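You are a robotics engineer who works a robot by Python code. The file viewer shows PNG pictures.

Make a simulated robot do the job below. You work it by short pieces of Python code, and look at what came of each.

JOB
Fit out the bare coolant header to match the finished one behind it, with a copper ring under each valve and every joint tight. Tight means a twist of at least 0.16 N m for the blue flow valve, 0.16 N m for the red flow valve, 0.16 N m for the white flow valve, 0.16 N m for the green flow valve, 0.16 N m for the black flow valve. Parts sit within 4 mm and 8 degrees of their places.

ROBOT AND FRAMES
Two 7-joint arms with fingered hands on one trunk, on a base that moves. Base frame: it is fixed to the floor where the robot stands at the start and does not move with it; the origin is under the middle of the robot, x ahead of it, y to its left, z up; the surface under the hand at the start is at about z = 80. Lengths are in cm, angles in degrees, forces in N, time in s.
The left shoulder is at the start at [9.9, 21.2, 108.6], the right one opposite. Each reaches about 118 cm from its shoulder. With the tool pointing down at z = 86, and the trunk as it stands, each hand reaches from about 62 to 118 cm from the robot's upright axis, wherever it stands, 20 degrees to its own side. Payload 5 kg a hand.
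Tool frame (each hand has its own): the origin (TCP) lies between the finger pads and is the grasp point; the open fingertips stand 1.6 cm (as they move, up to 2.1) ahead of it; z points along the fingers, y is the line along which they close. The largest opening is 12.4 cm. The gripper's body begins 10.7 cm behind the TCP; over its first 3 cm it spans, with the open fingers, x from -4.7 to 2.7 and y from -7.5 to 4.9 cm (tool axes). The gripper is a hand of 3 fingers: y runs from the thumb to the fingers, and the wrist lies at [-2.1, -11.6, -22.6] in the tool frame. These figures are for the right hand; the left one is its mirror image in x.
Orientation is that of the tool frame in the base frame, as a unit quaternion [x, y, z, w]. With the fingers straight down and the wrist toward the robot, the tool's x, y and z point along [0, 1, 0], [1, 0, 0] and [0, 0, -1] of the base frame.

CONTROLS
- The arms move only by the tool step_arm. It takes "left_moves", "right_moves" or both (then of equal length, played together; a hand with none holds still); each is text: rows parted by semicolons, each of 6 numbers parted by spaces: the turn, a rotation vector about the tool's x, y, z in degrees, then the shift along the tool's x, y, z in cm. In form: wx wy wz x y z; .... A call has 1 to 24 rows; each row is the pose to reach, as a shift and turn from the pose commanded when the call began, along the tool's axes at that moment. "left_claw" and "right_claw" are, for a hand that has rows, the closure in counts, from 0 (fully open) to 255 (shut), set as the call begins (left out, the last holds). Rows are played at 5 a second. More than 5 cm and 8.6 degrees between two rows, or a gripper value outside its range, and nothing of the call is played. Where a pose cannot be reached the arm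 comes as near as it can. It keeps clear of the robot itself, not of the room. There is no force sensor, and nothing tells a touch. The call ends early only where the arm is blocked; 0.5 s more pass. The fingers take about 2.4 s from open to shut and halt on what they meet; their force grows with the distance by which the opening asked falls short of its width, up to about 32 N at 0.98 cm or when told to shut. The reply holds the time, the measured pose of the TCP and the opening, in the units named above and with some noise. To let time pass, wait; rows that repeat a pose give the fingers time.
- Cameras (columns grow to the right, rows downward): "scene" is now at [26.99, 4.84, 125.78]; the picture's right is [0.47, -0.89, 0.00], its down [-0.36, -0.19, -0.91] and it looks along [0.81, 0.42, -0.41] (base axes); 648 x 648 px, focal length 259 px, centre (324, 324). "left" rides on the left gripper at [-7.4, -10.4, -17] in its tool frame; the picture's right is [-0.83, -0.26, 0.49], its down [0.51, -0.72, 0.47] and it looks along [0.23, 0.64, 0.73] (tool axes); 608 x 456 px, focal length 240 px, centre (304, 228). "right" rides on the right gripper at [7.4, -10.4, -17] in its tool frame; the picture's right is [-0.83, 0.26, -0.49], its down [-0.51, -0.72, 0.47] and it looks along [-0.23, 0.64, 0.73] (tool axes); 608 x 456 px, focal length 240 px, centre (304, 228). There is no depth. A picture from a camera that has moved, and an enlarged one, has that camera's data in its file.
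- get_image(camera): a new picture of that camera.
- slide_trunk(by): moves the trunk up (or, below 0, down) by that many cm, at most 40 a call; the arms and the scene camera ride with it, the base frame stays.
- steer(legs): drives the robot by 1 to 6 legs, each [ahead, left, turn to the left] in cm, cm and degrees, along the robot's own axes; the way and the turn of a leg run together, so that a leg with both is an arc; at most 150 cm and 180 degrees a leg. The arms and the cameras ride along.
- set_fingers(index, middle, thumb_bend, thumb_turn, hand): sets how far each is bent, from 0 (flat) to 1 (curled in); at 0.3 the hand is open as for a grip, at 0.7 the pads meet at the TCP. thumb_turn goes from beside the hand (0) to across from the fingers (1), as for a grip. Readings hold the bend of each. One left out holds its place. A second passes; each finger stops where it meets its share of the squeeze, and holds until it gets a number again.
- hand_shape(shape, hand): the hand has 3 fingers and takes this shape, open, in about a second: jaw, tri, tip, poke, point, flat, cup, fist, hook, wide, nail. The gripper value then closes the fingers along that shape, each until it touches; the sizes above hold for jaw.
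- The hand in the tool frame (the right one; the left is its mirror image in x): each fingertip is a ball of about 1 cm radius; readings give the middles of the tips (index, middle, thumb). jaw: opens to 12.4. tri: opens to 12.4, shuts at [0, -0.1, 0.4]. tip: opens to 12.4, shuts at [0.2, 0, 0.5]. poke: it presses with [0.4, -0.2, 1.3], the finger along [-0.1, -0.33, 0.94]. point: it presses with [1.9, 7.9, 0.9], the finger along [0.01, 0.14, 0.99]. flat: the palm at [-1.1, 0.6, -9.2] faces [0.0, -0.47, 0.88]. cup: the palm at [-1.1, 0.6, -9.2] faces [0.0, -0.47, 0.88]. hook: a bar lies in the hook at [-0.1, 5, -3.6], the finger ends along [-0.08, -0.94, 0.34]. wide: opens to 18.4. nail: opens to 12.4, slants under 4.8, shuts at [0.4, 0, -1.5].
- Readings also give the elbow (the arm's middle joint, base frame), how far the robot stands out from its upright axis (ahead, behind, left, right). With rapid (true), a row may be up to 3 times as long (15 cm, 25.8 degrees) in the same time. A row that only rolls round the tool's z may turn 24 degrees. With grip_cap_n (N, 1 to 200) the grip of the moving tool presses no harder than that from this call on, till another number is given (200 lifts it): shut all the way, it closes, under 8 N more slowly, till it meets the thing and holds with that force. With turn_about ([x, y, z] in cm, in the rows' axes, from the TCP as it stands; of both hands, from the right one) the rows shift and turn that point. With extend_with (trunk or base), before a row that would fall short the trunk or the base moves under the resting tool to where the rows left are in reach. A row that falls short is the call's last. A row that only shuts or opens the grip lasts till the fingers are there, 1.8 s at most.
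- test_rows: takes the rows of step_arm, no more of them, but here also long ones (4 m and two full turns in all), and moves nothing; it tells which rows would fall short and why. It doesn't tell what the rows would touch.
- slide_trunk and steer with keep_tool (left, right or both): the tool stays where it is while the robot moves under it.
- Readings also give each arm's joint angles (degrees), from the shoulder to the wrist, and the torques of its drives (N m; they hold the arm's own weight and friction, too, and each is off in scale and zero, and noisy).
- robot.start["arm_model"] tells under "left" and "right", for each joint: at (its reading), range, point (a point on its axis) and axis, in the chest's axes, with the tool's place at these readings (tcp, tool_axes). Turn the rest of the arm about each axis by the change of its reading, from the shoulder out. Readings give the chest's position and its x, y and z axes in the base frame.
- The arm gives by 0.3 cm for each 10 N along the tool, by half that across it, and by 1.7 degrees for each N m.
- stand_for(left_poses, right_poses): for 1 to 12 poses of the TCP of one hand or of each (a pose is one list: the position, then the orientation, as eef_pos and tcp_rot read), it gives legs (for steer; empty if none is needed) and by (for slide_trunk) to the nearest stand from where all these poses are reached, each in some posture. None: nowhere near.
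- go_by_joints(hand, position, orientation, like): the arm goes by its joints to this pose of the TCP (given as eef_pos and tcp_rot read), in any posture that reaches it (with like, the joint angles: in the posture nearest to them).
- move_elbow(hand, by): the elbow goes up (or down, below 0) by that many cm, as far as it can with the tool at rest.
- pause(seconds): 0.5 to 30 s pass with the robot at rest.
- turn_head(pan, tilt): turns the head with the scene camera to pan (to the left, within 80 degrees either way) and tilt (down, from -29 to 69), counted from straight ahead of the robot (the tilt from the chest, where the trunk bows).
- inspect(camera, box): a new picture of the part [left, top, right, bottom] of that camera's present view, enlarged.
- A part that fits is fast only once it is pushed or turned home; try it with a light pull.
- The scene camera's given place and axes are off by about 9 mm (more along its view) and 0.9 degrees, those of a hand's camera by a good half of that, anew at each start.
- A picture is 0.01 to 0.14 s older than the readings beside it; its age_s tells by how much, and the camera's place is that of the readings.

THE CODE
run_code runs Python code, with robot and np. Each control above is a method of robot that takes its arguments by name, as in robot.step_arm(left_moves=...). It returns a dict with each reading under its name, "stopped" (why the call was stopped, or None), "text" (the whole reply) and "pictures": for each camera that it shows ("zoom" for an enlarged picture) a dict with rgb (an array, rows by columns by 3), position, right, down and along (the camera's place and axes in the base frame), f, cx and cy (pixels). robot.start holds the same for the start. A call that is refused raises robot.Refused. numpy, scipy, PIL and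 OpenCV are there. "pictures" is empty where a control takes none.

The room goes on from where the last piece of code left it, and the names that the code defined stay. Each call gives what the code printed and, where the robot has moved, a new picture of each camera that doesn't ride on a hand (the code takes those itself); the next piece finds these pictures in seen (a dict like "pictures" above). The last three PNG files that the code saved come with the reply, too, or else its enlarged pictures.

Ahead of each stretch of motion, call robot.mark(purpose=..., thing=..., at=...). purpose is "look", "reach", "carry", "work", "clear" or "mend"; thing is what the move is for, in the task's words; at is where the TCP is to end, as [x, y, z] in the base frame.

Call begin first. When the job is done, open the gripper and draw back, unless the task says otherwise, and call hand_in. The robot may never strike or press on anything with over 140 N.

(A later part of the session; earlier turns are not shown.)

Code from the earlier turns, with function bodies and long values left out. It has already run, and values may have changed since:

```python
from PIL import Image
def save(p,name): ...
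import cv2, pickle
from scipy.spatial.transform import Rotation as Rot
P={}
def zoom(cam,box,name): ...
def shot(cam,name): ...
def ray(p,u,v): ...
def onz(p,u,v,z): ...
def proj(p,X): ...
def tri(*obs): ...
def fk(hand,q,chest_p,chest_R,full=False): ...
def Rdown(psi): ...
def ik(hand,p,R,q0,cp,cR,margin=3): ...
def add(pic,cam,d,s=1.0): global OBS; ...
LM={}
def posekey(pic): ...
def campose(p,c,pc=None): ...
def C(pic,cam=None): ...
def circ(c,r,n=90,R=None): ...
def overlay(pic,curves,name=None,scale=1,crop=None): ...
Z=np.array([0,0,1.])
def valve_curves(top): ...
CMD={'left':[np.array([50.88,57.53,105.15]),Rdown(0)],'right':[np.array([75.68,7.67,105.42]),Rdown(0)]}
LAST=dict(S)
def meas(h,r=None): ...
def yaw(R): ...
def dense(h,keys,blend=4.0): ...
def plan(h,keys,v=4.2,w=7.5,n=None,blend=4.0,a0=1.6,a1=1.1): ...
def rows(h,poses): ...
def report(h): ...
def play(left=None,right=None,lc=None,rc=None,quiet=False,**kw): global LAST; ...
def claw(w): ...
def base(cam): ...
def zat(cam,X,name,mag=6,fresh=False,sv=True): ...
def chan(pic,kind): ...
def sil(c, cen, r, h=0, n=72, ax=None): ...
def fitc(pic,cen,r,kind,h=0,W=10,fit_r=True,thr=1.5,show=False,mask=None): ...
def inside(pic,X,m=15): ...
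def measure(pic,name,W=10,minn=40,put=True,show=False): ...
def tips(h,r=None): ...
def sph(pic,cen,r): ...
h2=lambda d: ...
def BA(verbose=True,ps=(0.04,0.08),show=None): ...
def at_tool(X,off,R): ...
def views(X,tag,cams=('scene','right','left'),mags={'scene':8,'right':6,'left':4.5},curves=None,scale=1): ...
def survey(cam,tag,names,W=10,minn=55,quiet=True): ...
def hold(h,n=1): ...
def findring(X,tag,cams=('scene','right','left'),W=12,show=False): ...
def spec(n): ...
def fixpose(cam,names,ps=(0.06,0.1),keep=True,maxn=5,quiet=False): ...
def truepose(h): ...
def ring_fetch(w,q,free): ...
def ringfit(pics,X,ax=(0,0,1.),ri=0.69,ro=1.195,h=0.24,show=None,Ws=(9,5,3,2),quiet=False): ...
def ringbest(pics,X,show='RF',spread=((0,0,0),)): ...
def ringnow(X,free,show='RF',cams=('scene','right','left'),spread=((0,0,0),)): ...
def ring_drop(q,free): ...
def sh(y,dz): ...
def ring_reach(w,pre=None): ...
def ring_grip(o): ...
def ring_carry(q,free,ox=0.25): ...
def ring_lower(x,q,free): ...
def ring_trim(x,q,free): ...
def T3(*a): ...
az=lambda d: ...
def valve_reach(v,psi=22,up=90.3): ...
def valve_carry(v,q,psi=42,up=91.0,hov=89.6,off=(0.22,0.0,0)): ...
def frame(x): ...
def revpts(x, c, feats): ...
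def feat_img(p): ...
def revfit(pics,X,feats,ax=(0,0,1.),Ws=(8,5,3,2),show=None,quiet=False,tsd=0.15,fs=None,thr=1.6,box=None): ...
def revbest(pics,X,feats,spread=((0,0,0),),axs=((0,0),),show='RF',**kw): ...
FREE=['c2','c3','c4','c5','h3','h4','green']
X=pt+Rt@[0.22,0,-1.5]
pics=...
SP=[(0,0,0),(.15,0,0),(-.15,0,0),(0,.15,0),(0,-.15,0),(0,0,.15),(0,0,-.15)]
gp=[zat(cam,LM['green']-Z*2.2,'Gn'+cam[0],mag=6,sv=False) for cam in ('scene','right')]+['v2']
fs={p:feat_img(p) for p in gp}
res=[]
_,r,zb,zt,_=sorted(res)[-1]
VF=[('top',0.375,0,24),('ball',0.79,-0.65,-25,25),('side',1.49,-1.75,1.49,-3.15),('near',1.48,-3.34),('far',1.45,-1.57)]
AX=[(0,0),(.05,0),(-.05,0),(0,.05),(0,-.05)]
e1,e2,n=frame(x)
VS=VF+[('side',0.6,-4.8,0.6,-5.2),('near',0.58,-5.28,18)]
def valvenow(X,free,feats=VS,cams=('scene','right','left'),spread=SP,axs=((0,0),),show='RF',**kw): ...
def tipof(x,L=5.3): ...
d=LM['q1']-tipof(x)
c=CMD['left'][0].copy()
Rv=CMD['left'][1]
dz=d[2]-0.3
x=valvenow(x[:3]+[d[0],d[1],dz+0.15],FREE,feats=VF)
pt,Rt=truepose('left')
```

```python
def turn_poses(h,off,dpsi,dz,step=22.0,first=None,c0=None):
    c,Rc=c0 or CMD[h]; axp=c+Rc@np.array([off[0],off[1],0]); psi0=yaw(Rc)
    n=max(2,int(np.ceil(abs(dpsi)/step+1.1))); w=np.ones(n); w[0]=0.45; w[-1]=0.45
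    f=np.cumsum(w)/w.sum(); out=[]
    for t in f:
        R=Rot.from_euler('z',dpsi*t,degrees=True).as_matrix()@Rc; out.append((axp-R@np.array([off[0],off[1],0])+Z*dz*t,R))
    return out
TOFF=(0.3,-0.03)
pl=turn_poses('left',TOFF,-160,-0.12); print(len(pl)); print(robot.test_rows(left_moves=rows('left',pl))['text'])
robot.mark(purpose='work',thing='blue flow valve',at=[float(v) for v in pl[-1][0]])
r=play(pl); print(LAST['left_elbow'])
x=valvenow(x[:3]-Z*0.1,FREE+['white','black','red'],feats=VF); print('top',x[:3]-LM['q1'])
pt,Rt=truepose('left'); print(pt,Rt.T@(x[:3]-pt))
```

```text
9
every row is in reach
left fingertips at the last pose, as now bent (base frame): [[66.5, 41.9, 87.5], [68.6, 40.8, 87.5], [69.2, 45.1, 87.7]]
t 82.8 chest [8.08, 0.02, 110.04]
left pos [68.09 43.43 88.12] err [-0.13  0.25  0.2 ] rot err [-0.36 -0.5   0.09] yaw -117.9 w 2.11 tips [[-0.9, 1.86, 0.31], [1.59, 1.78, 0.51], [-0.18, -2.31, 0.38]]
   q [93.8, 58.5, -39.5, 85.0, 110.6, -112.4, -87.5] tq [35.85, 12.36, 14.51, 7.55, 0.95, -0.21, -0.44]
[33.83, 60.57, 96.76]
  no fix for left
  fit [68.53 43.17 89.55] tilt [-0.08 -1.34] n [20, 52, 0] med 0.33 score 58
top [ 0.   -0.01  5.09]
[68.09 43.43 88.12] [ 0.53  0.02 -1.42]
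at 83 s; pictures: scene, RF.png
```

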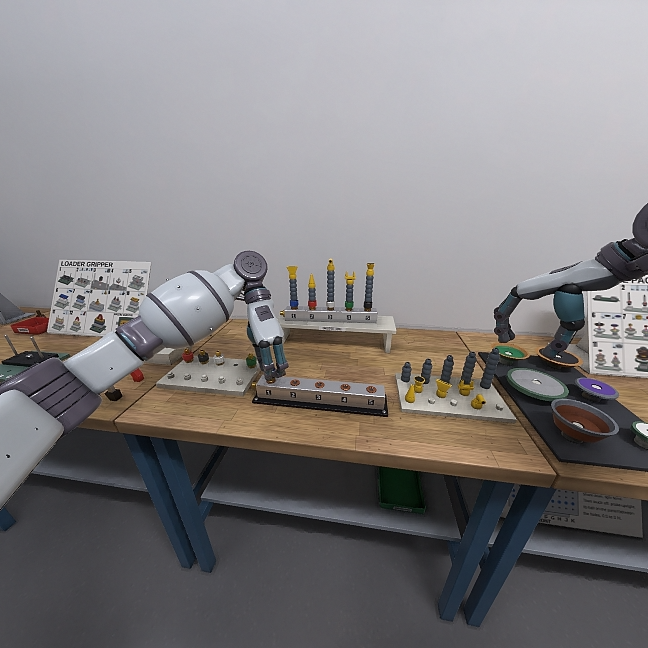

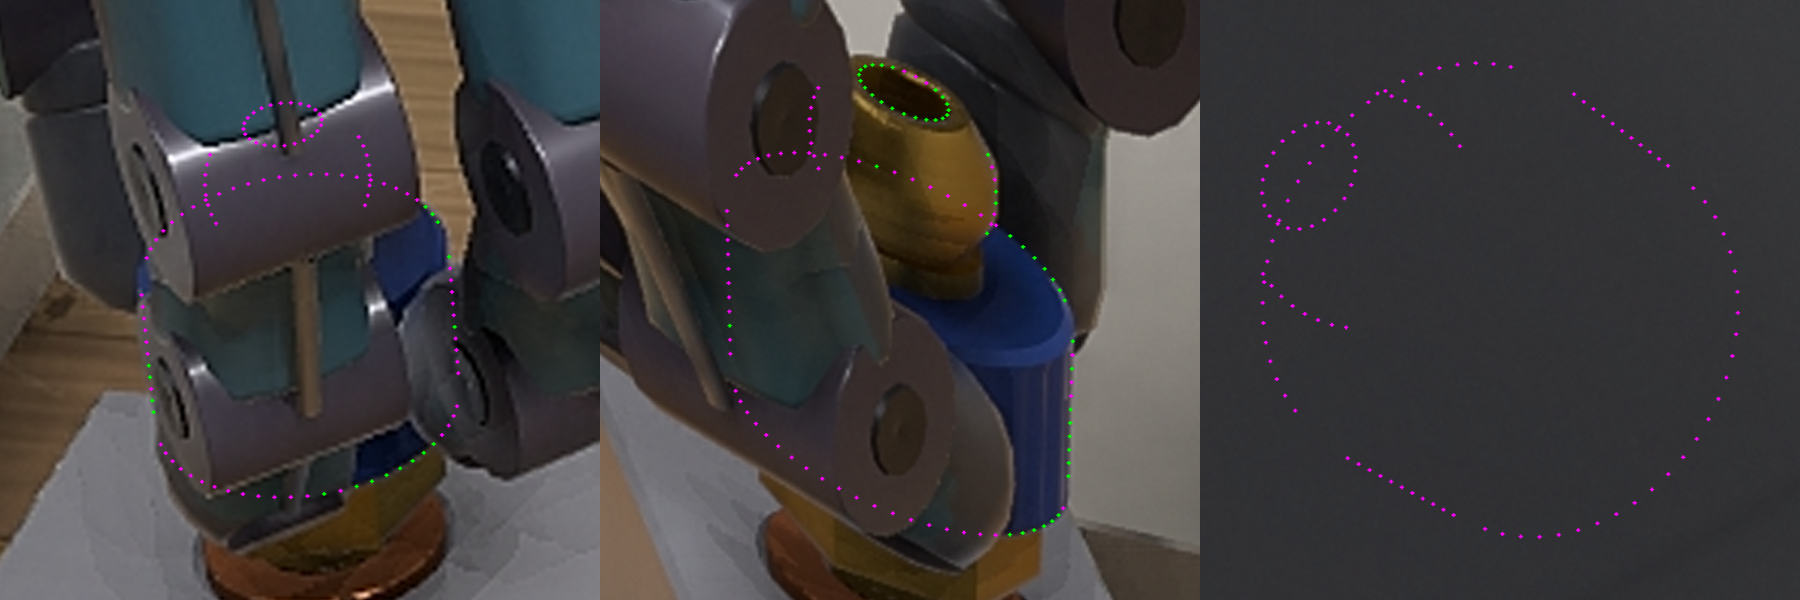

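```python
shot('left','Lx'); zoom('scene',[150,230,320,400],'Sx'); shot('right','Rx')
cp=np.array(LAST['chest position']); cR=np.array(LAST['chest axes']).T
t_,TR,pts,axs=fk('left',LAST['left_joint angles'],cp,cR,True)
cam=P['Lx']['position']; a,b=pts[3],pts[5]; u=(b-a)/np.linalg.norm(b-a); s=(cam-b)@u
print('cam',cam,'wrist',b,'elbow',a,'along forearm from wrist',s,'off axis',np.linalg.norm(cam-b-s*u))
print(LAST['text'])
```

```text
cam [ 66.58  56.08 105.14] wrist [ 75.25  52.62 110.66] elbow [33.96 60.79 96.82] along forearm from wrist -10.443712838471782 off axis 2.931077682269747
t: 82.8
left_eef_pos: [68.09, 43.43, 88.12]
left_tcp_rot: [0.97, -0.241, 0.005, 0.002]
left_grip_width: 2.11
left_shape: jaw
left_bend: [0.65, 0.65, 0.62, 1.0]
left_fingertips: [[-0.9, 1.86, 0.31], [1.59, 1.78, 0.51], [-0.18, -2.31, 0.38]]
left_joint angles: [93.8, 58.5, -39.5, 85.0, 110.6, -112.4, -87.5]
left_joint torques: [35.85, 12.36, 14.51, 7.55, 0.95, -0.21, -0.44]
left_elbow: [33.83, 60.57, 96.76]
right_eef_pos: [84.98, -9.0, 101.05]
right_tcp_rot: [0.26, 0.966, 0.001, 0.0]
right_grip_width: 5.42
right_shape: jaw
right_bend: [0.53, 0.52, 0.52, 1.0]
right_fingertips: [[0.78, 3.71, 0.52], [-1.45, 3.72, 0.46], [-0.08, -3.81, 0.35]]
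right_joint angles: [110.4, 30.4, -45.3, 85.0, 80.2, -88.1, -13.9]
right_joint torques: [49.4, 0.99, 8.89, 6.15, 0.45, 1.05, -0.11]
right_elbow: [51.61, -43.52, 100.04]
left joints allow a turn about the tool's z of: [90.0, -250.0]
trunk travel left (down, up): [-27.9, 28.4]
robot x, y, heading: [-0.01, -0.11, 0.0]
stands out: [91.5, 29.7, 69.6, 52.9]
chest position: [8.08, 0.02, 110.04]
chest axes: [[0.809, 0.0, -0.5878], [-0.0002, 1.0, -0.0003], [0.5878, 0.0003, 0.809]]
head pan, tilt: [27.7, 24.3]
at 83 s; pictures: Lx.png, Sx.png, Rx.png
```

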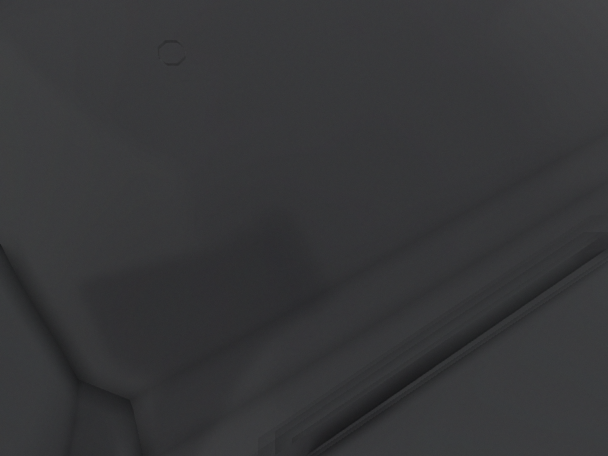

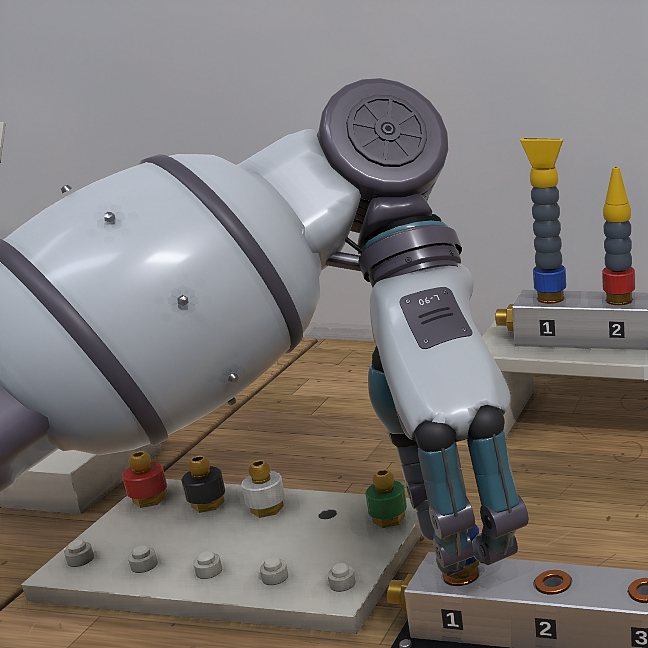

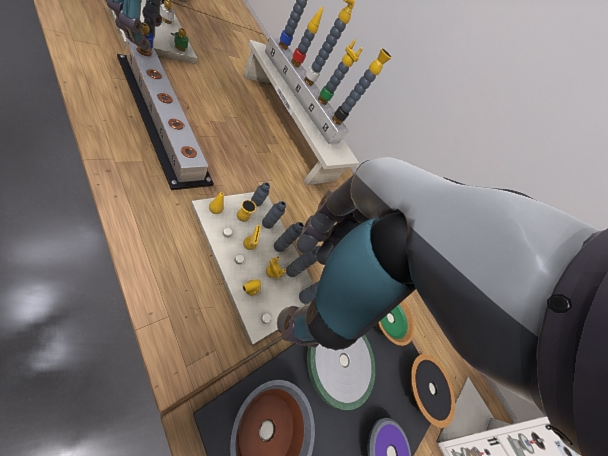

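```python
def camclear(h='left',r=None):
    r=r or LAST; cp=np.array(r['chest position']); cR=np.array(r['chest axes']).T
    t_,TR,pts,axs=fk(h,r[h+'_joint angles'],cp,cR,True); cam=t_+TR@np.array([-7.4 if h=='left' else 7.4,-10.4,-17])
    a,b=pts[3],pts[5]; u=(b-a)/np.linalg.norm(b-a); s=min(0,(cam-b)@u); return round(float(s),1),round(float(np.linalg.norm(cam-b-s*u)),1)
pl=turn_poses('left',TOFF,118+70,0.0,step=23.5)
t=robot.test_rows(left_moves=rows('left',pl))['text']; print(t)
assert 'every row is in reach' in t
r=play(hold('left',2)+pl,lc=claw(3.3)); print(LAST['left_elbow'],camclear())
x=valvenow(x[:3],FREE,feats=VF); print('top',x[:3]-LM['q1'])
pt,Rt=truepose('left'); print(pt,Rt.T@(x[:3]-pt))
```

```text
left hand would fall short: row 10 (row 10: joint 6, 7 at its end (1 is at the shoulder); short by 0.1 cm and 83.0 degrees; another posture of the arm reaches the last pose; with extend_with the robot looks for a place from which the rows are in reach)
left fingertips at the last pose, as now bent (base frame): [[70.2, 44.4, 87.6], [67.9, 45.2, 87.5], [68.2, 40.7, 87.6]]
Traceback (most recent call last):
  File "code69", line 8, in <module>
    assert 'every row is in reach' in t
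           ^^^^^^^^^^^^^^^^^^^^^^^^^^^^
AssertionError
at 83 s; pictures: scene
```

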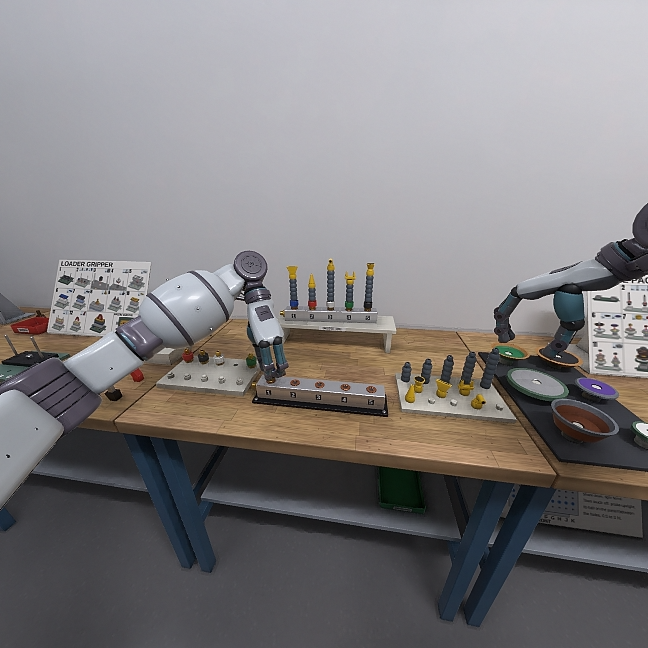

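```python
def rows(h,poses):
    p0,R0=CMD[h]; out=[]; prev=np.zeros(3)
    for p,R in poses:
        v=np.degrees(Rot.from_matrix(R0.T@R).as_rotvec()); a=np.linalg.norm(v)
        if a>90:
            v2=v*(a-360)/a
            if np.linalg.norm(v2-prev)<np.linalg.norm(v-prev): v=v2
        prev=v; out.append(' '.join('%.3f'%x for x in np.r_[v,R0.T@(p-p0)]))
    return '; '.join(out)
t=robot.test_rows(left_moves=rows('left',pl))['text']; print(t)
assert 'every row is in reach' in t
r=play(hold('left',2)+pl,lc=claw(3.3)); print(LAST['left_elbow'],camclear())
x=valvenow(x[:3],FREE,feats=VF); print('top',x[:3]-LM['q1'])
pt,Rt=truepose('left'); print(pt,Rt.T@(x[:3]-pt))
```

```text
every row is in reach
left fingertips at the last pose, as now bent (base frame): [[70.2, 44.4, 87.6], [67.9, 45.2, 87.5], [68.2, 40.7, 87.6]]
t 86.8 chest [8.2, -0.01, 109.96]
left pos [68.74 42.92 87.85] err [-0.05 -0.07 -0.07] rot err [ 0.07 -0.25  0.08] yaw 70.1 w 3.1 tips [[-0.83, 2.61, 0.49], [1.66, 2.54, 0.42], [0.02, -2.74, 0.39]]
   q [107.7, 66.1, -65.8, 117.3, 51.2, -115.1, 108.5] tq [32.73, 5.76, 17.95, 2.97, -1.65, -0.68, -0.34]
[31.87, 63.79, 103.41] (0.0, 11.1)
  fix left [-0.2   0.14 -0.04  0.    0.14  0.14] ['c2', 'green'] max res 0.3
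  fit [68.54 43.23 89.53] tilt [0.18 0.01] n [79, 57, 53] med 0.29 score 152
top [0.01 0.05 5.07]
[68.47 43.05 87.82] [-0.01  0.19 -1.72]
at 87 s; pictures: scene, RF.png
```

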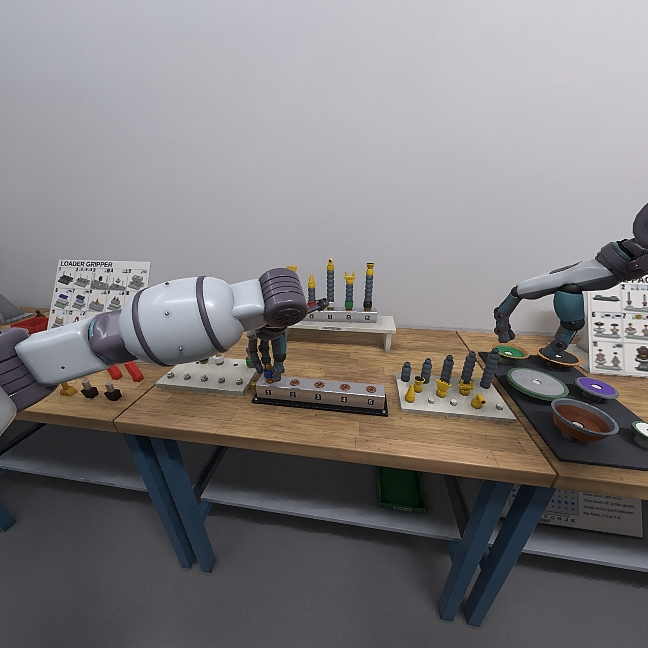

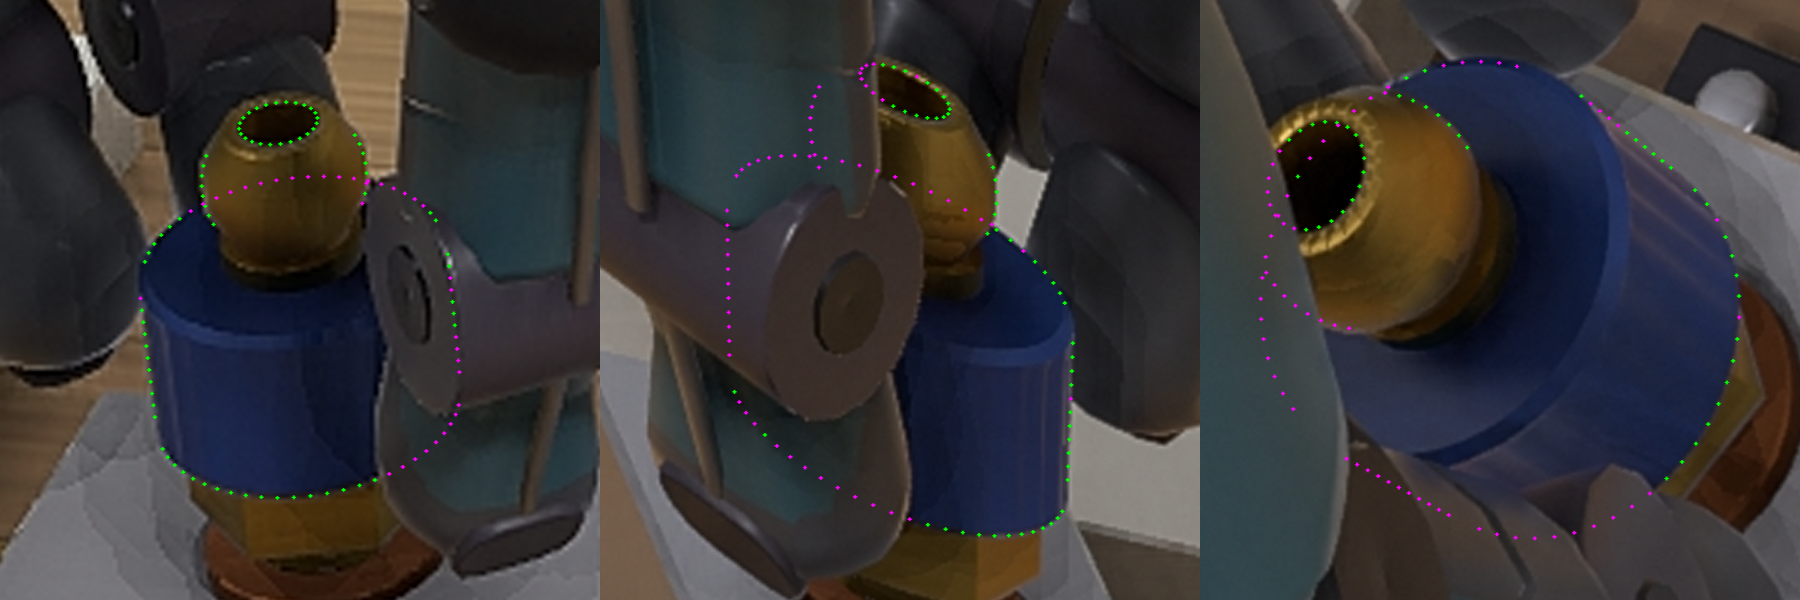

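```python
robot.mark(purpose='work',thing='blue flow valve',at=[float(v) for v in CMD['left'][0]])
r=robot.slide_trunk(by=20,keep_tool='both'); LAST=r; print(r['text']); report('left'); report('right'); print(camclear())
```

```text
t: 90.5
left_eef_pos: [68.78, 42.94, 87.84]
left_tcp_rot: [0.173, 0.985, 0.0, 0.001]
left_grip_width: 3.1
left_shape: jaw
left_bend: [0.59, 0.59, 0.6, 1.0]
left_fingertips: [[-0.83, 2.61, 0.49], [1.66, 2.54, 0.42], [0.02, -2.74, 0.39]]
left_joint angles: [86.5, 61.1, -79.5, 106.4, 41.2, -97.9, 115.5]
left_joint torques: [34.33, 9.71, 17.38, 6.23, -1.73, -0.77, -0.37]
left_elbow: [29.74, 61.17, 117.86]
right_eef_pos: [85.06, -8.99, 100.85]
right_tcp_rot: [0.26, 0.966, 0.0, 0.0]
right_grip_width: 5.42
right_shape: jaw
right_bend: [0.53, 0.52, 0.52, 1.0]
right_fingertips: [[0.78, 3.71, 0.52], [-1.45, 3.72, 0.46], [-0.08, -3.81, 0.35]]
right_joint angles: [86.2, 30.7, -52.0, 79.4, 76.6, -73.1, -23.0]
right_joint torques: [48.42, 2.48, 10.04, 6.26, 0.68, 0.63, 0.22]
right_elbow: [45.07, -43.23, 112.04]
trunk travel left (down, up): [-47.9, 8.4]
robot x, y, heading: [-0.01, -0.11, 0.0]
stands out: [91.6, 26.0, 69.9, 52.9]
chest position: [4.04, 0.14, 129.61]
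chest axes: [[0.9234, 0.0, -0.3838], [0.0, 1.0, 0.0], [0.3838, 0.0, 0.9234]]
head pan, tilt: [27.7, 24.3]
left pos [68.78 42.94 87.84] err [-0.01 -0.05 -0.08] rot err [-0.02 -0.11  0.08] yaw 70.1 w 3.1 tips [[-0.83, 2.61, 0.49], [1.66, 2.54, 0.42], [0.02, -2.74, 0.39]]
   q [86.5, 61.1, -79.5, 106.4, 41.2, -97.9, 115.5] tq [34.33, 9.71, 17.38, 6.23, -1.73, -0.77, -0.37]
right pos [ 85.06  -8.99 100.85] err [ 0.06  0.01 -0.15] rot err [ 0.    0.   -0.13] yaw 59.9 w 5.42 tips [[0.78, 3.71, 0.52], [-1.45, 3.72, 0.46], [-0.08, -3.81, 0.35]]
   q [86.2, 30.7, -52.0, 79.4, 76.6, -73.1, -23.0] tq [48.42, 2.48, 10.04, 6.26, 0.68, 0.63, 0.22]
(0.0, 11.1)
at 90 s; pictures: scene
```

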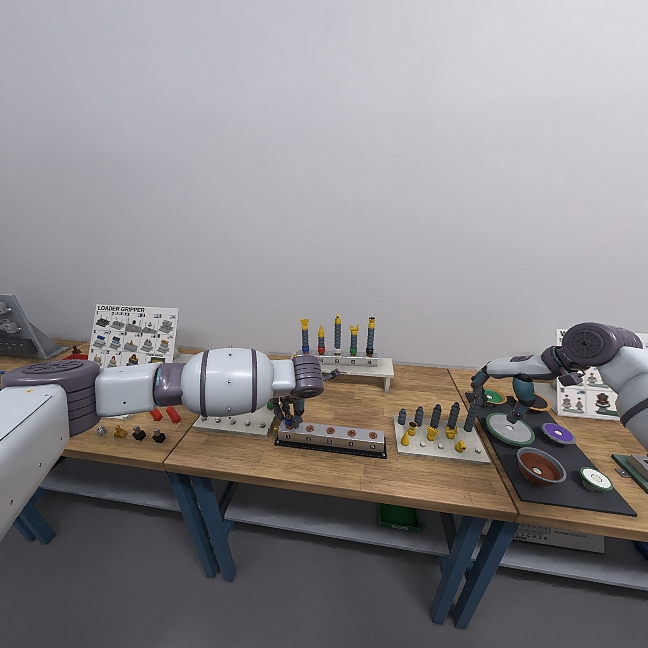

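```python
def fixall(free,cams=('scene','right','left')):
    for cam in cams: fixpose(cam,free,maxn=5)
FREE=['c2','c3','c4','c5','h3','h4','green','white','black','h5']
fixall(FREE)
x=valvenow(x[:3],FREE,feats=VF,show=None); print('top',x[:3]-LM['q1']); pt,Rt=truepose('left'); print(pt-CMD['left'][0],Rt.T@(x[:3]-pt))
PITCHV=0.15
def axis_poses(q,psi0,psi1,z0,z1,off=(0.28,-0.03),bias=(0,0),step=23.5):
    dpsi=psi1-psi0; n=max(2,int(np.ceil(abs(dpsi)/step+1.1))); w=np.ones(n); w[0]=0.45; w[-1]=0.45; f=np.cumsum(w)/w.sum(); out=[]
    for t in f:
        R=Rdown(psi0+dpsi*t); p=np.r_[LM[q][:2]-np.array(bias),0]-R@np.array([off[0],off[1],0]); p[2]=z0+(z1-z0)*t; out.append((p,R))
    return out
for a in (105,120,-85,-110):
    print(a,robot.test_rows(left_moves=rows('left',axis_poses('q1',70,a,87.9,87.9)))['text'].split('\n')[0])
```

```text
fix scene [ 0.01  0.   -0.01  0.01  0.01  0.  ] ['c2', 'c3', 'c4', 'c5', 'h3'] max res 0.1
  fix right [ 0.07 -0.05  0.02  0.04 -0.07 -0.1 ] ['c2', 'c3', 'c4', 'c5', 'h3'] max res 0.2
  fix left [-0.23  0.14 -0.04  0.01  0.14  0.19] ['c2', 'green'] max res 0.4
  fix left [-0.25  0.14 -0.07  0.05  0.12  0.15] ['c2', 'c3', 'green'] max res 0.4
  fit [68.55 43.22 89.54] tilt [ 0.2 -0.1] n [86, 50, 55] med 0.31 score 156
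top [0.01 0.04 5.08]
[-0.33  0.1  -0.13] [-0.03  0.15 -1.75]
105 every row is in reach
120 every row is in reach
-85 every row is in reach
-110 every row is in reach
at 90 s; pictures: scene, 819_zoom.png, 820_zoom.png, 821_zoom.png
```

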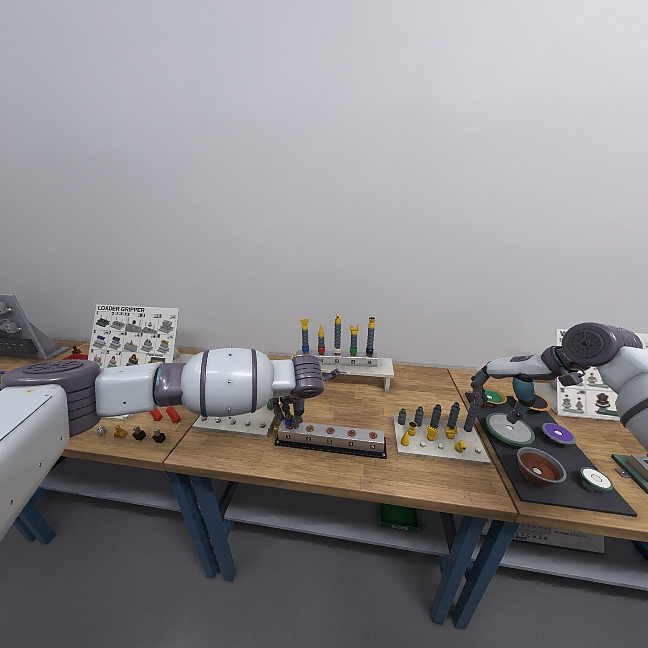

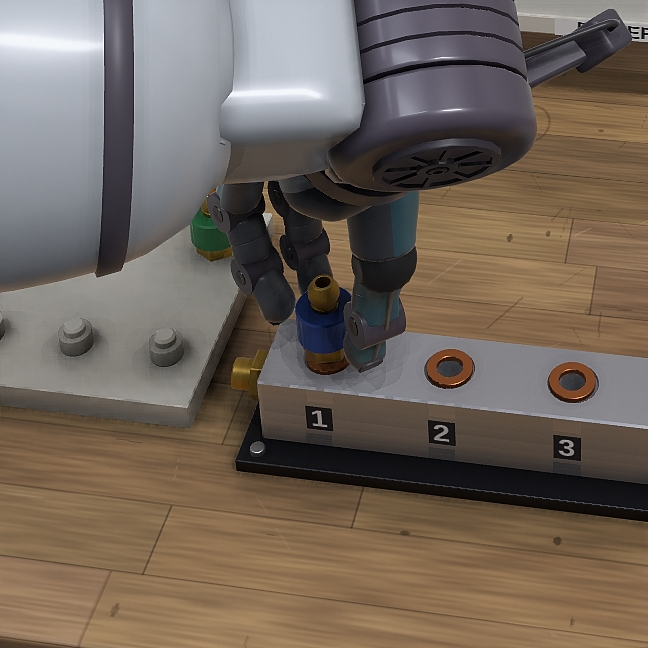

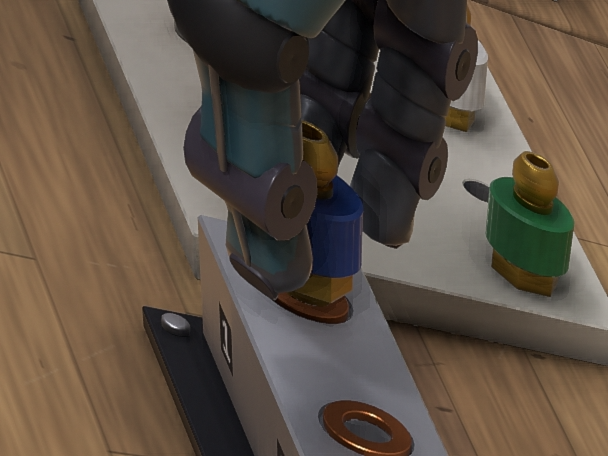

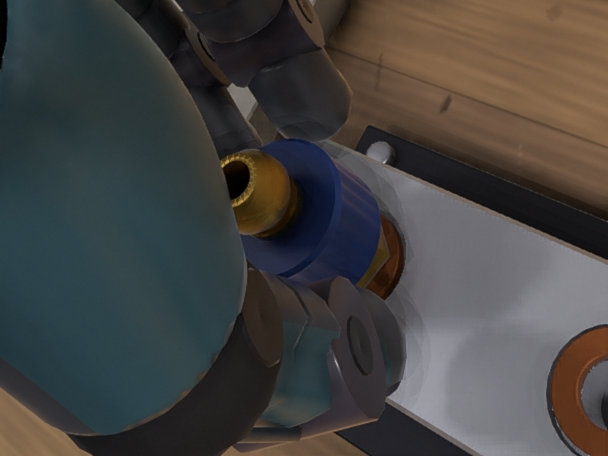

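```python
BIAS={'psi':[-120,0,42,70,120],'x':[0,0,-0.05,-0.3,-0.3],'y':[0,0.06,0.15,0.1,0.1]}
def axpose(q,psi,z,off=(0.26,-0.03)):
    R=Rdown(psi); b=np.array([np.interp(psi,BIAS['psi'],BIAS[k]) for k in 'xy'])
    p=np.r_[LM[q][:2]-b,0]-R@np.array([off[0],off[1],0]); p[2]=z; return (p,R)
def axis_poses(q,psi0,psi1,z0,z1,step=23.0):
    dpsi=psi1-psi0; n=max(2,int(np.ceil(abs(dpsi)/step+1.1))); w=np.ones(n); w[0]=0.45; w[-1]=0.45; f=np.cumsum(w)/w.sum()
    return [axpose(q,psi0+dpsi*t,z0+(z1-z0)*t) for t in f]
def wrist(): return np.array(LAST['left_joint torques'][4:])
def stroke(q,psi1,cap=10,pitch=0.15,step=23.0,nclose=3,quiet=False):
    psi0=yaw(CMD['left'][1]); z0=CMD['left'][0][2]
    pl=[axpose(q,psi0,z0)]*nclose+axis_poses(q,psi0,psi1,z0,z0-pitch*(psi0-psi1)/360,step)
    r=play(pl,lc=255,grip_cap_n=cap,quiet=quiet); print('   elbow',LAST['left_elbow'],'cam',camclear()); return r
def back(q,psi1,z=None,quiet=False):
    psi0=yaw(CMD['left'][1]); z0=CMD['left'][0][2]
    r=play(hold('left',2)+axis_poses(q,psi0,psi1,z0,z or z0),lc=claw(3.3),quiet=quiet); print('   elbow',LAST['left_elbow'],'cam',camclear()); return r
r=stroke('q1',-80)
x=valvenow(x[:3]-Z*0.06,FREE,feats=VF); print('top',x[:3]-LM['q1']); pt,Rt=truepose('left'); print(pt-CMD['left'][0],Rt.T@(x[:3]-pt))
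shot('left','Lx');
```

```text
Traceback (most recent call last):
  File "code73", line 17, in <module>
    r=stroke('q1',-80)
  File "code73", line 13, in stroke
    r=play(pl,lc=255,grip_cap_n=cap,quiet=quiet); print('   elbow',LAST['left_elbow'],'cam',camclear()); return r
  File "code13", line 49, in play
    r=robot.step_arm(**a); LAST=r
Refused: row 5 steps farther than a row can; nothing moved
at 90 s; pictures: scene
```

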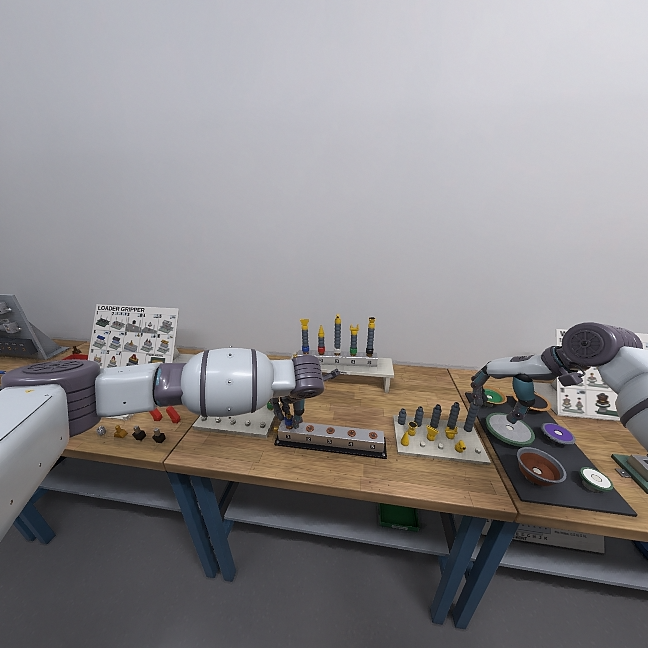

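```python
BIAS={'psi':[-120,-10,85,120],'x':[0,0,-0.28,-0.28],'y':[0,0.06,0.12,0.1]}
pl=axis_poses('q1',70,-80,87.9,87.85); print(np.linalg.norm(np.diff([p for p,R in pl],axis=0),axis=1))
r=stroke('q1',-80)
x=valvenow(x[:3]-Z*0.06,FREE,feats=VF); print('top',x[:3]-LM['q1']); pt,Rt=truepose('left'); print(pt-CMD['left'][0],Rt.T@(x[:3]-pt))
shot('left','Lx');
```

```text
[0.14 0.15 0.16 0.12 0.11 0.11 0.05]
t 93.6 chest [3.9, -0.04, 129.56]
left pos [68.04 43.19 87.9 ] err [-0.24  0.11  0.04] rot err [ 0.13 -0.22  0.1 ] yaw -79.9 w 1.98 tips [[-0.82, 1.79, 0.48], [1.6, 2.02, 0.37], [-0.15, -2.14, 0.45]]
   q [81.6, 66.5, -70.0, 84.2, 114.9, -66.3, -74.3] tq [38.32, 14.33, 20.07, 4.5, 0.42, 0.75, -0.58]
   elbow [25.32, 63.7, 118.38] cam (-7.2, 8.4)
  fix left [-0.04 -0.05  0.   -0.02  0.05 -0.18] ['h4', 'h5'] max res 0.8
  fit [68.64 43.31 89.37] tilt [0.01 0.11] n [70, 15, 40] med 0.25 score 105
top [0.11 0.13 4.9 ]
[-0.33  0.03  0.04] [ 0.71 -0.08 -1.47]
at 94 s; pictures: scene, RF.png, Lx.png
```

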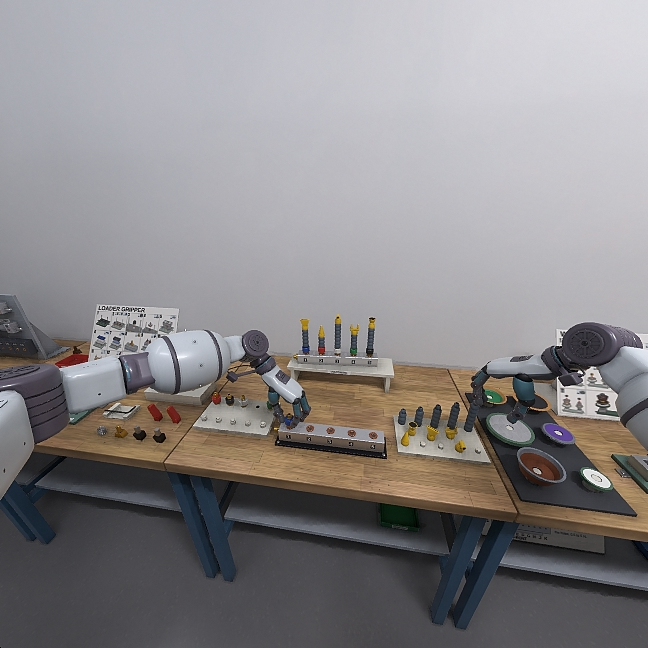

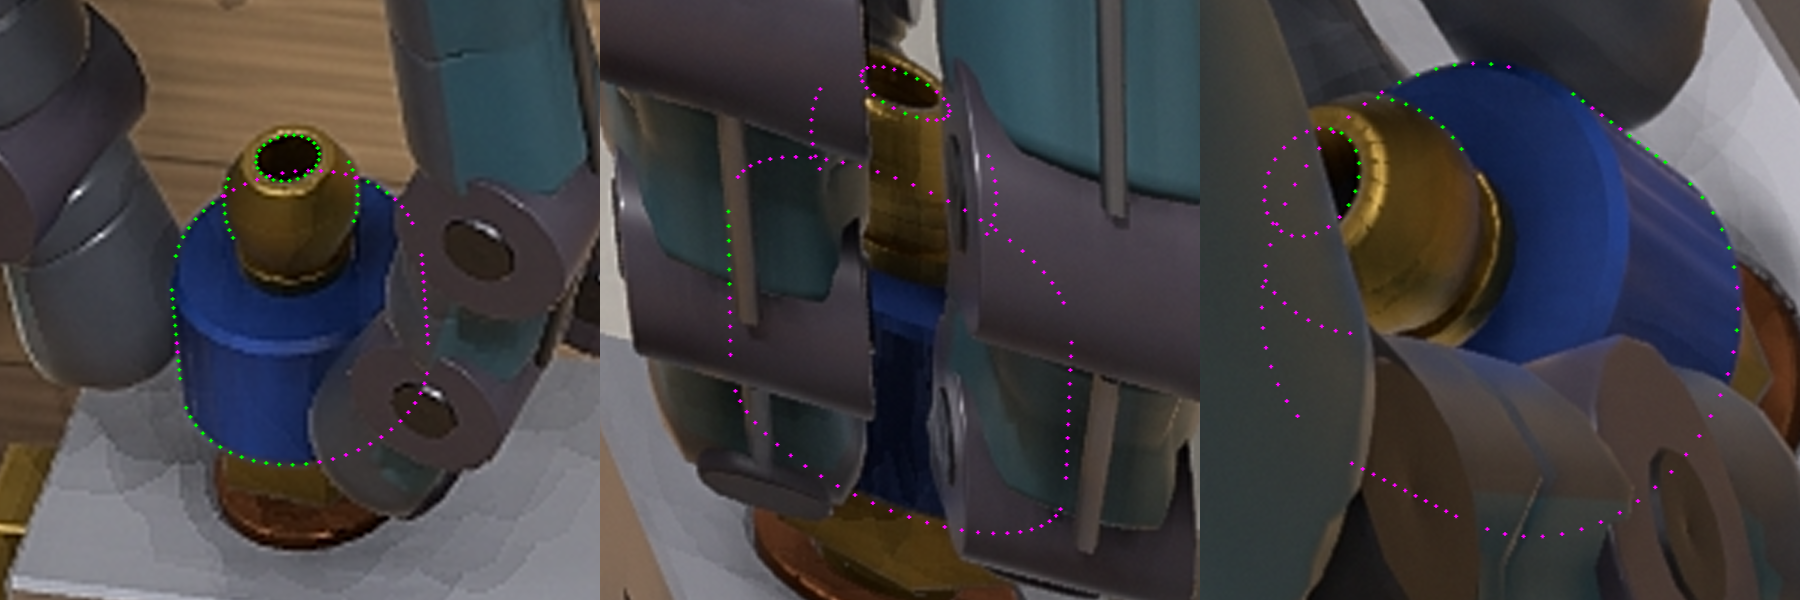

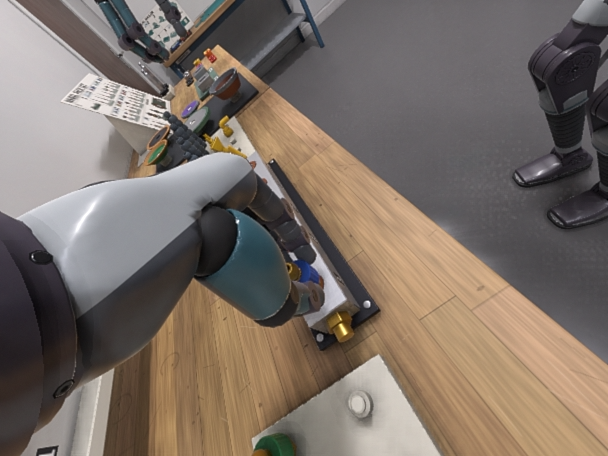

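```python
AXB=np.array([0.01,0.03,0])
def height(q,z0,cams=('scene','right'),free=None,feats=None,show='RF',fix=True):
    feats=feats or VF
    if fix:
        for cam in cams: fixpose(cam,free or FREE,maxn=4,quiet=True)
    X=np.r_[(LM[q]+AXB)[:2],z0]; pics=[zat(cam,X-Z*2.8,'F'+cam[0],sv=False) for cam in cams]; out=[]
    zs=z0+np.arange(-0.4,0.401,0.01); tot=0
    for p in pics:
        F=feat_img(p).astype(np.float32); c=C(p); sc=[]
        def val(pt):
            q_=(pt-0.5).astype(np.float32); return cv2.remap(F,q_[:,:1],q_[:,1:],cv2.INTER_LINEAR,borderMode=cv2.BORDER_REPLICATE)[:,0]
        for z in zs:
            Xs,tg=revpts(np.r_[X[:2],z,0,0],c,feats); uv=proj(c,Xs); t=proj(c,Xs+0.01*tg)-uv; t/=np.linalg.norm(t,axis=1)[:,None]; nn=np.c_[t[:,1],-t[:,0]]
            gn=np.linalg.norm(val(uv+nn*0.8)-val(uv-nn*0.8),axis=1); gt=np.linalg.norm(val(uv+t*0.8)-val(uv-t*0.8),axis=1)
            sc.append(np.sqrt(np.clip(gn-1.5*gt,0,None)).sum())
        sc=np.array(sc); out.append(round(float(zs[sc.argmax()]),2)); tot=tot+sc
    z=float(zs[tot.argmax()]); print('  height',out,'-> %.2f'%z,'above seat %.2f'%(z-88.96))
    if show:
        ims=[]
        for p in pics:
            u,v=proj(C(p),np.r_[X[:2],z-3]).astype(int); im=np.pad(P[p]['rgb'],((100,100),(100,100),(0,0)))[v:v+200,u:u+200]; ims.append(cv2.resize(im,(500,500),interpolation=cv2.INTER_CUBIC))
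        Image.fromarray(np.hstack(ims)).save(show+'.png')
    return z
zv=height('q1',89.45)
```

```text
height [89.48, 89.49] -> 89.48 above seat 0.52
at 94 s; pictures: RF.png
```

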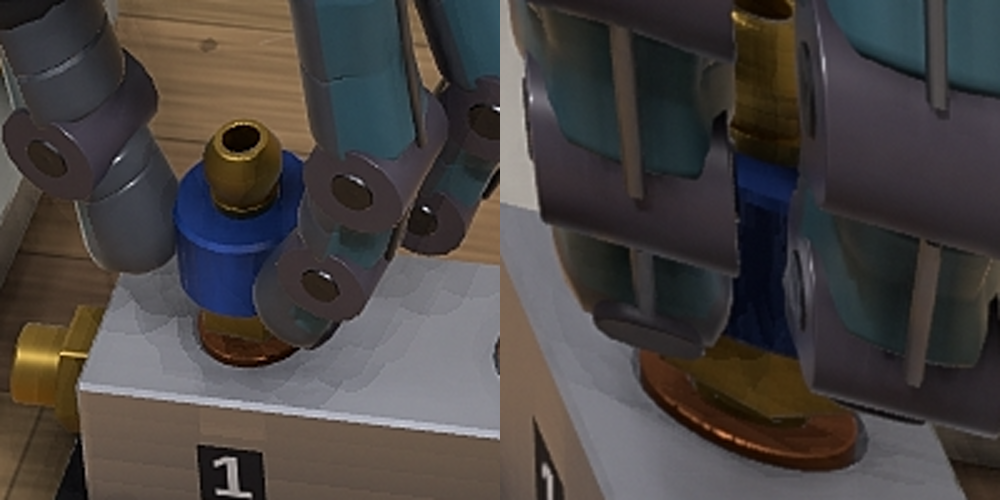

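```python
r=back('q1',110)
x=valvenow(np.r_[(LM['q1']+AXB)[:2],zv],FREE,feats=VF,show='RB',spread=[(0,0,0)]); pt,Rt=truepose('left'); print(x[:3]-LM['q1'],pt-CMD['left'][0],Rt.T@(x[:3]-pt))
```

```text
t 97.9 chest [3.99, -0.1, 129.72]
left pos [68.97 43.18 88.16] err [-0.08 -0.01  0.3 ] rot err [-0.09 -0.13  0.04] yaw 110.0 w 3.28 tips [[-0.81, 2.55, 0.49], [1.57, 2.57, 0.47], [0.04, -2.66, 0.44]]
   q [88.1, 52.7, -77.7, 93.4, 55.5, -115.3, 146.7] tq [40.75, 9.39, 15.83, 5.02, -1.14, -1.34, -0.4]
   elbow [35.04, 57.13, 116.56] cam (0.0, 11.1)
  fix left [-0.2  -0.03 -0.06  0.05  0.07  0.15] ['c2', 'green', 'white', 'black'] max res 1.4
  fit [68.54 43.22 89.48] tilt [ 0.03 -0.34] n [97, 61, 47] med 0.28 score 164
[0.01 0.04 5.02] [-0.31 -0.06  0.26] [ 0.15  0.14 -1.36]
at 98 s; pictures: scene, RB.png
```

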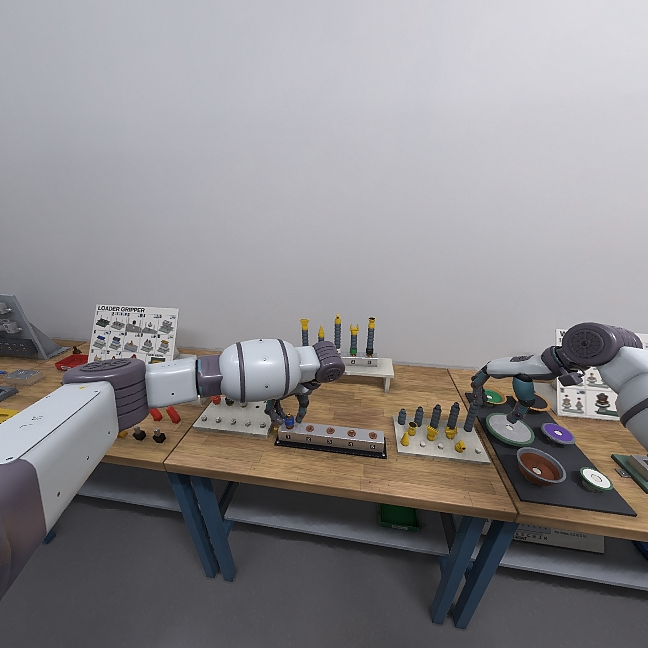

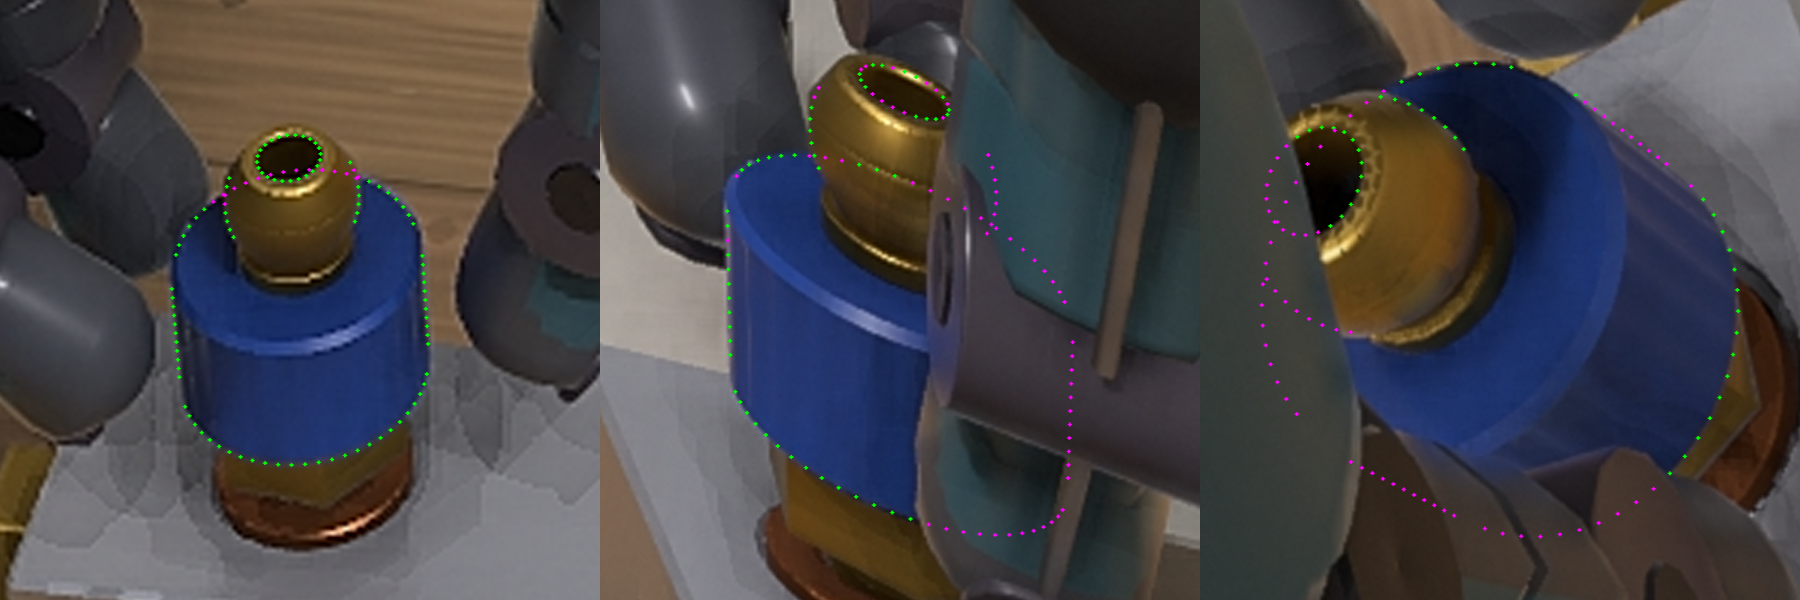

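```python
def hexangle(q,z,pics=('Fs','Fr'),rc=1.27):
    X=np.r_[(LM[q]+AXB)[:2],z]; angs=np.arange(0,60,0.5); tot=0; out=[]
    for p in pics:
        F=feat_img(p).astype(np.float32); c=C(p); sc=[]
        def val(pt):
            q_=(pt-0.5).astype(np.float32); return cv2.remap(F,q_[:,:1],q_[:,1:],cv2.INTER_LINEAR,borderMode=cv2.BORDER_REPLICATE)[:,0]
        a0=np.degrees(np.arctan2(*(c['position']-X)[1::-1]))
        for a in angs:
            Xs=[];Ts=[]
            for k in range(6):
                b=a+60*k; V=[X+rc*np.array([np.cos(np.radians(t)),np.sin(np.radians(t)),0]) for t in (b,b+60)]
                if abs((b+30-a0+180)%360-180)<70:
                    for t in np.linspace(0.08,0.92,12): Xs.append(V[0]+(V[1]-V[0])*t-Z*4.25); Ts.append(V[1]-V[0])
                if abs((b-a0+180)%360-180)<100:
                    for t in np.linspace(3.75,4.2,6): Xs.append(V[0]-Z*t); Ts.append(Z)
            Xs=np.array(Xs);Ts=np.array(Ts); uv=proj(c,Xs); t=proj(c,Xs+0.01*Ts)-uv; t/=np.linalg.norm(t,axis=1)[:,None]; nn=np.c_[t[:,1],-t[:,0]]
            gn=np.linalg.norm(val(uv+nn*0.8)-val(uv-nn*0.8),axis=1); gt=np.linalg.norm(val(uv+t*0.8)-val(uv-t*0.8),axis=1)
            sc.append(np.sqrt(np.clip(gn-2*gt,0,None)).mean())
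        sc=np.array(sc); out.append((float(angs[sc.argmax()]),round(float(sc.max()/sc.mean()),1))); tot=tot+sc
    a=float(angs[tot.argmax()]); print('  hex',out,'->',a); return a
zv=height('q1',zv,show=None); hexangle('q1',zv)
for i in range(2):
    r=stroke('q1',-95); r=back('q1',100,quiet=True)
    zv=height('q1',zv-0.08); hexangle('q1',zv)
```

```text
height [89.48, 89.46] -> 89.47 above seat 0.51
  hex [(43.5, 2.0), (43.5, 2.1)] -> 43.5
t 102.3 chest [3.91, 0.01, 129.79]
left pos [68.14 43.31 87.85] err [-0.13  0.15  0.07] rot err [-0.12 -0.22  0.07] yaw -94.9 w 2.3 tips [[-0.89, 1.83, 0.52], [1.42, 2.09, 0.55], [-0.22, -2.16, 0.34]]
   q [89.5, 63.5, -79.7, 78.6, 120.1, -74.2, -89.4] tq [36.77, 8.63, 17.45, 5.01, 1.28, -0.08, -0.45]
   elbow [28.6, 62.43, 120.08] cam (-7.9, 7.8)
   elbow [33.69, 58.03, 115.89] cam (0.0, 11.1)
  height [89.41, 89.43] -> 89.41 above seat 0.45
  hex [(26.0, 1.8), (28.5, 2.2)] -> 28.5
t 110.7 chest [3.8, 0.07, 129.68]
left pos [67.91 43.34 87.87] err [-0.36  0.18  0.18] rot err [-0.01 -0.34  0.07] yaw -94.9 w 1.96 tips [[-0.79, 1.87, 0.4], [1.61, 2.09, 0.44], [-0.05, -2.13, 0.43]]
   q [83.2, 62.9, -70.3, 78.8, 116.0, -76.8, -87.8] tq [38.12, 10.24, 19.2, 5.82, 1.15, 0.72, -0.63]
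   elbow [27.73, 62.17, 117.76] cam (-8.3, 7.4)
   elbow [33.15, 57.65, 113.75] cam (0.0, 11.1)
  height [89.34, 89.36] -> 89.35 above seat 0.39
  hex [(30.0, 1.6), (28.5, 2.2)] -> 28.5
at 115 s; pictures: scene, RF.png
```

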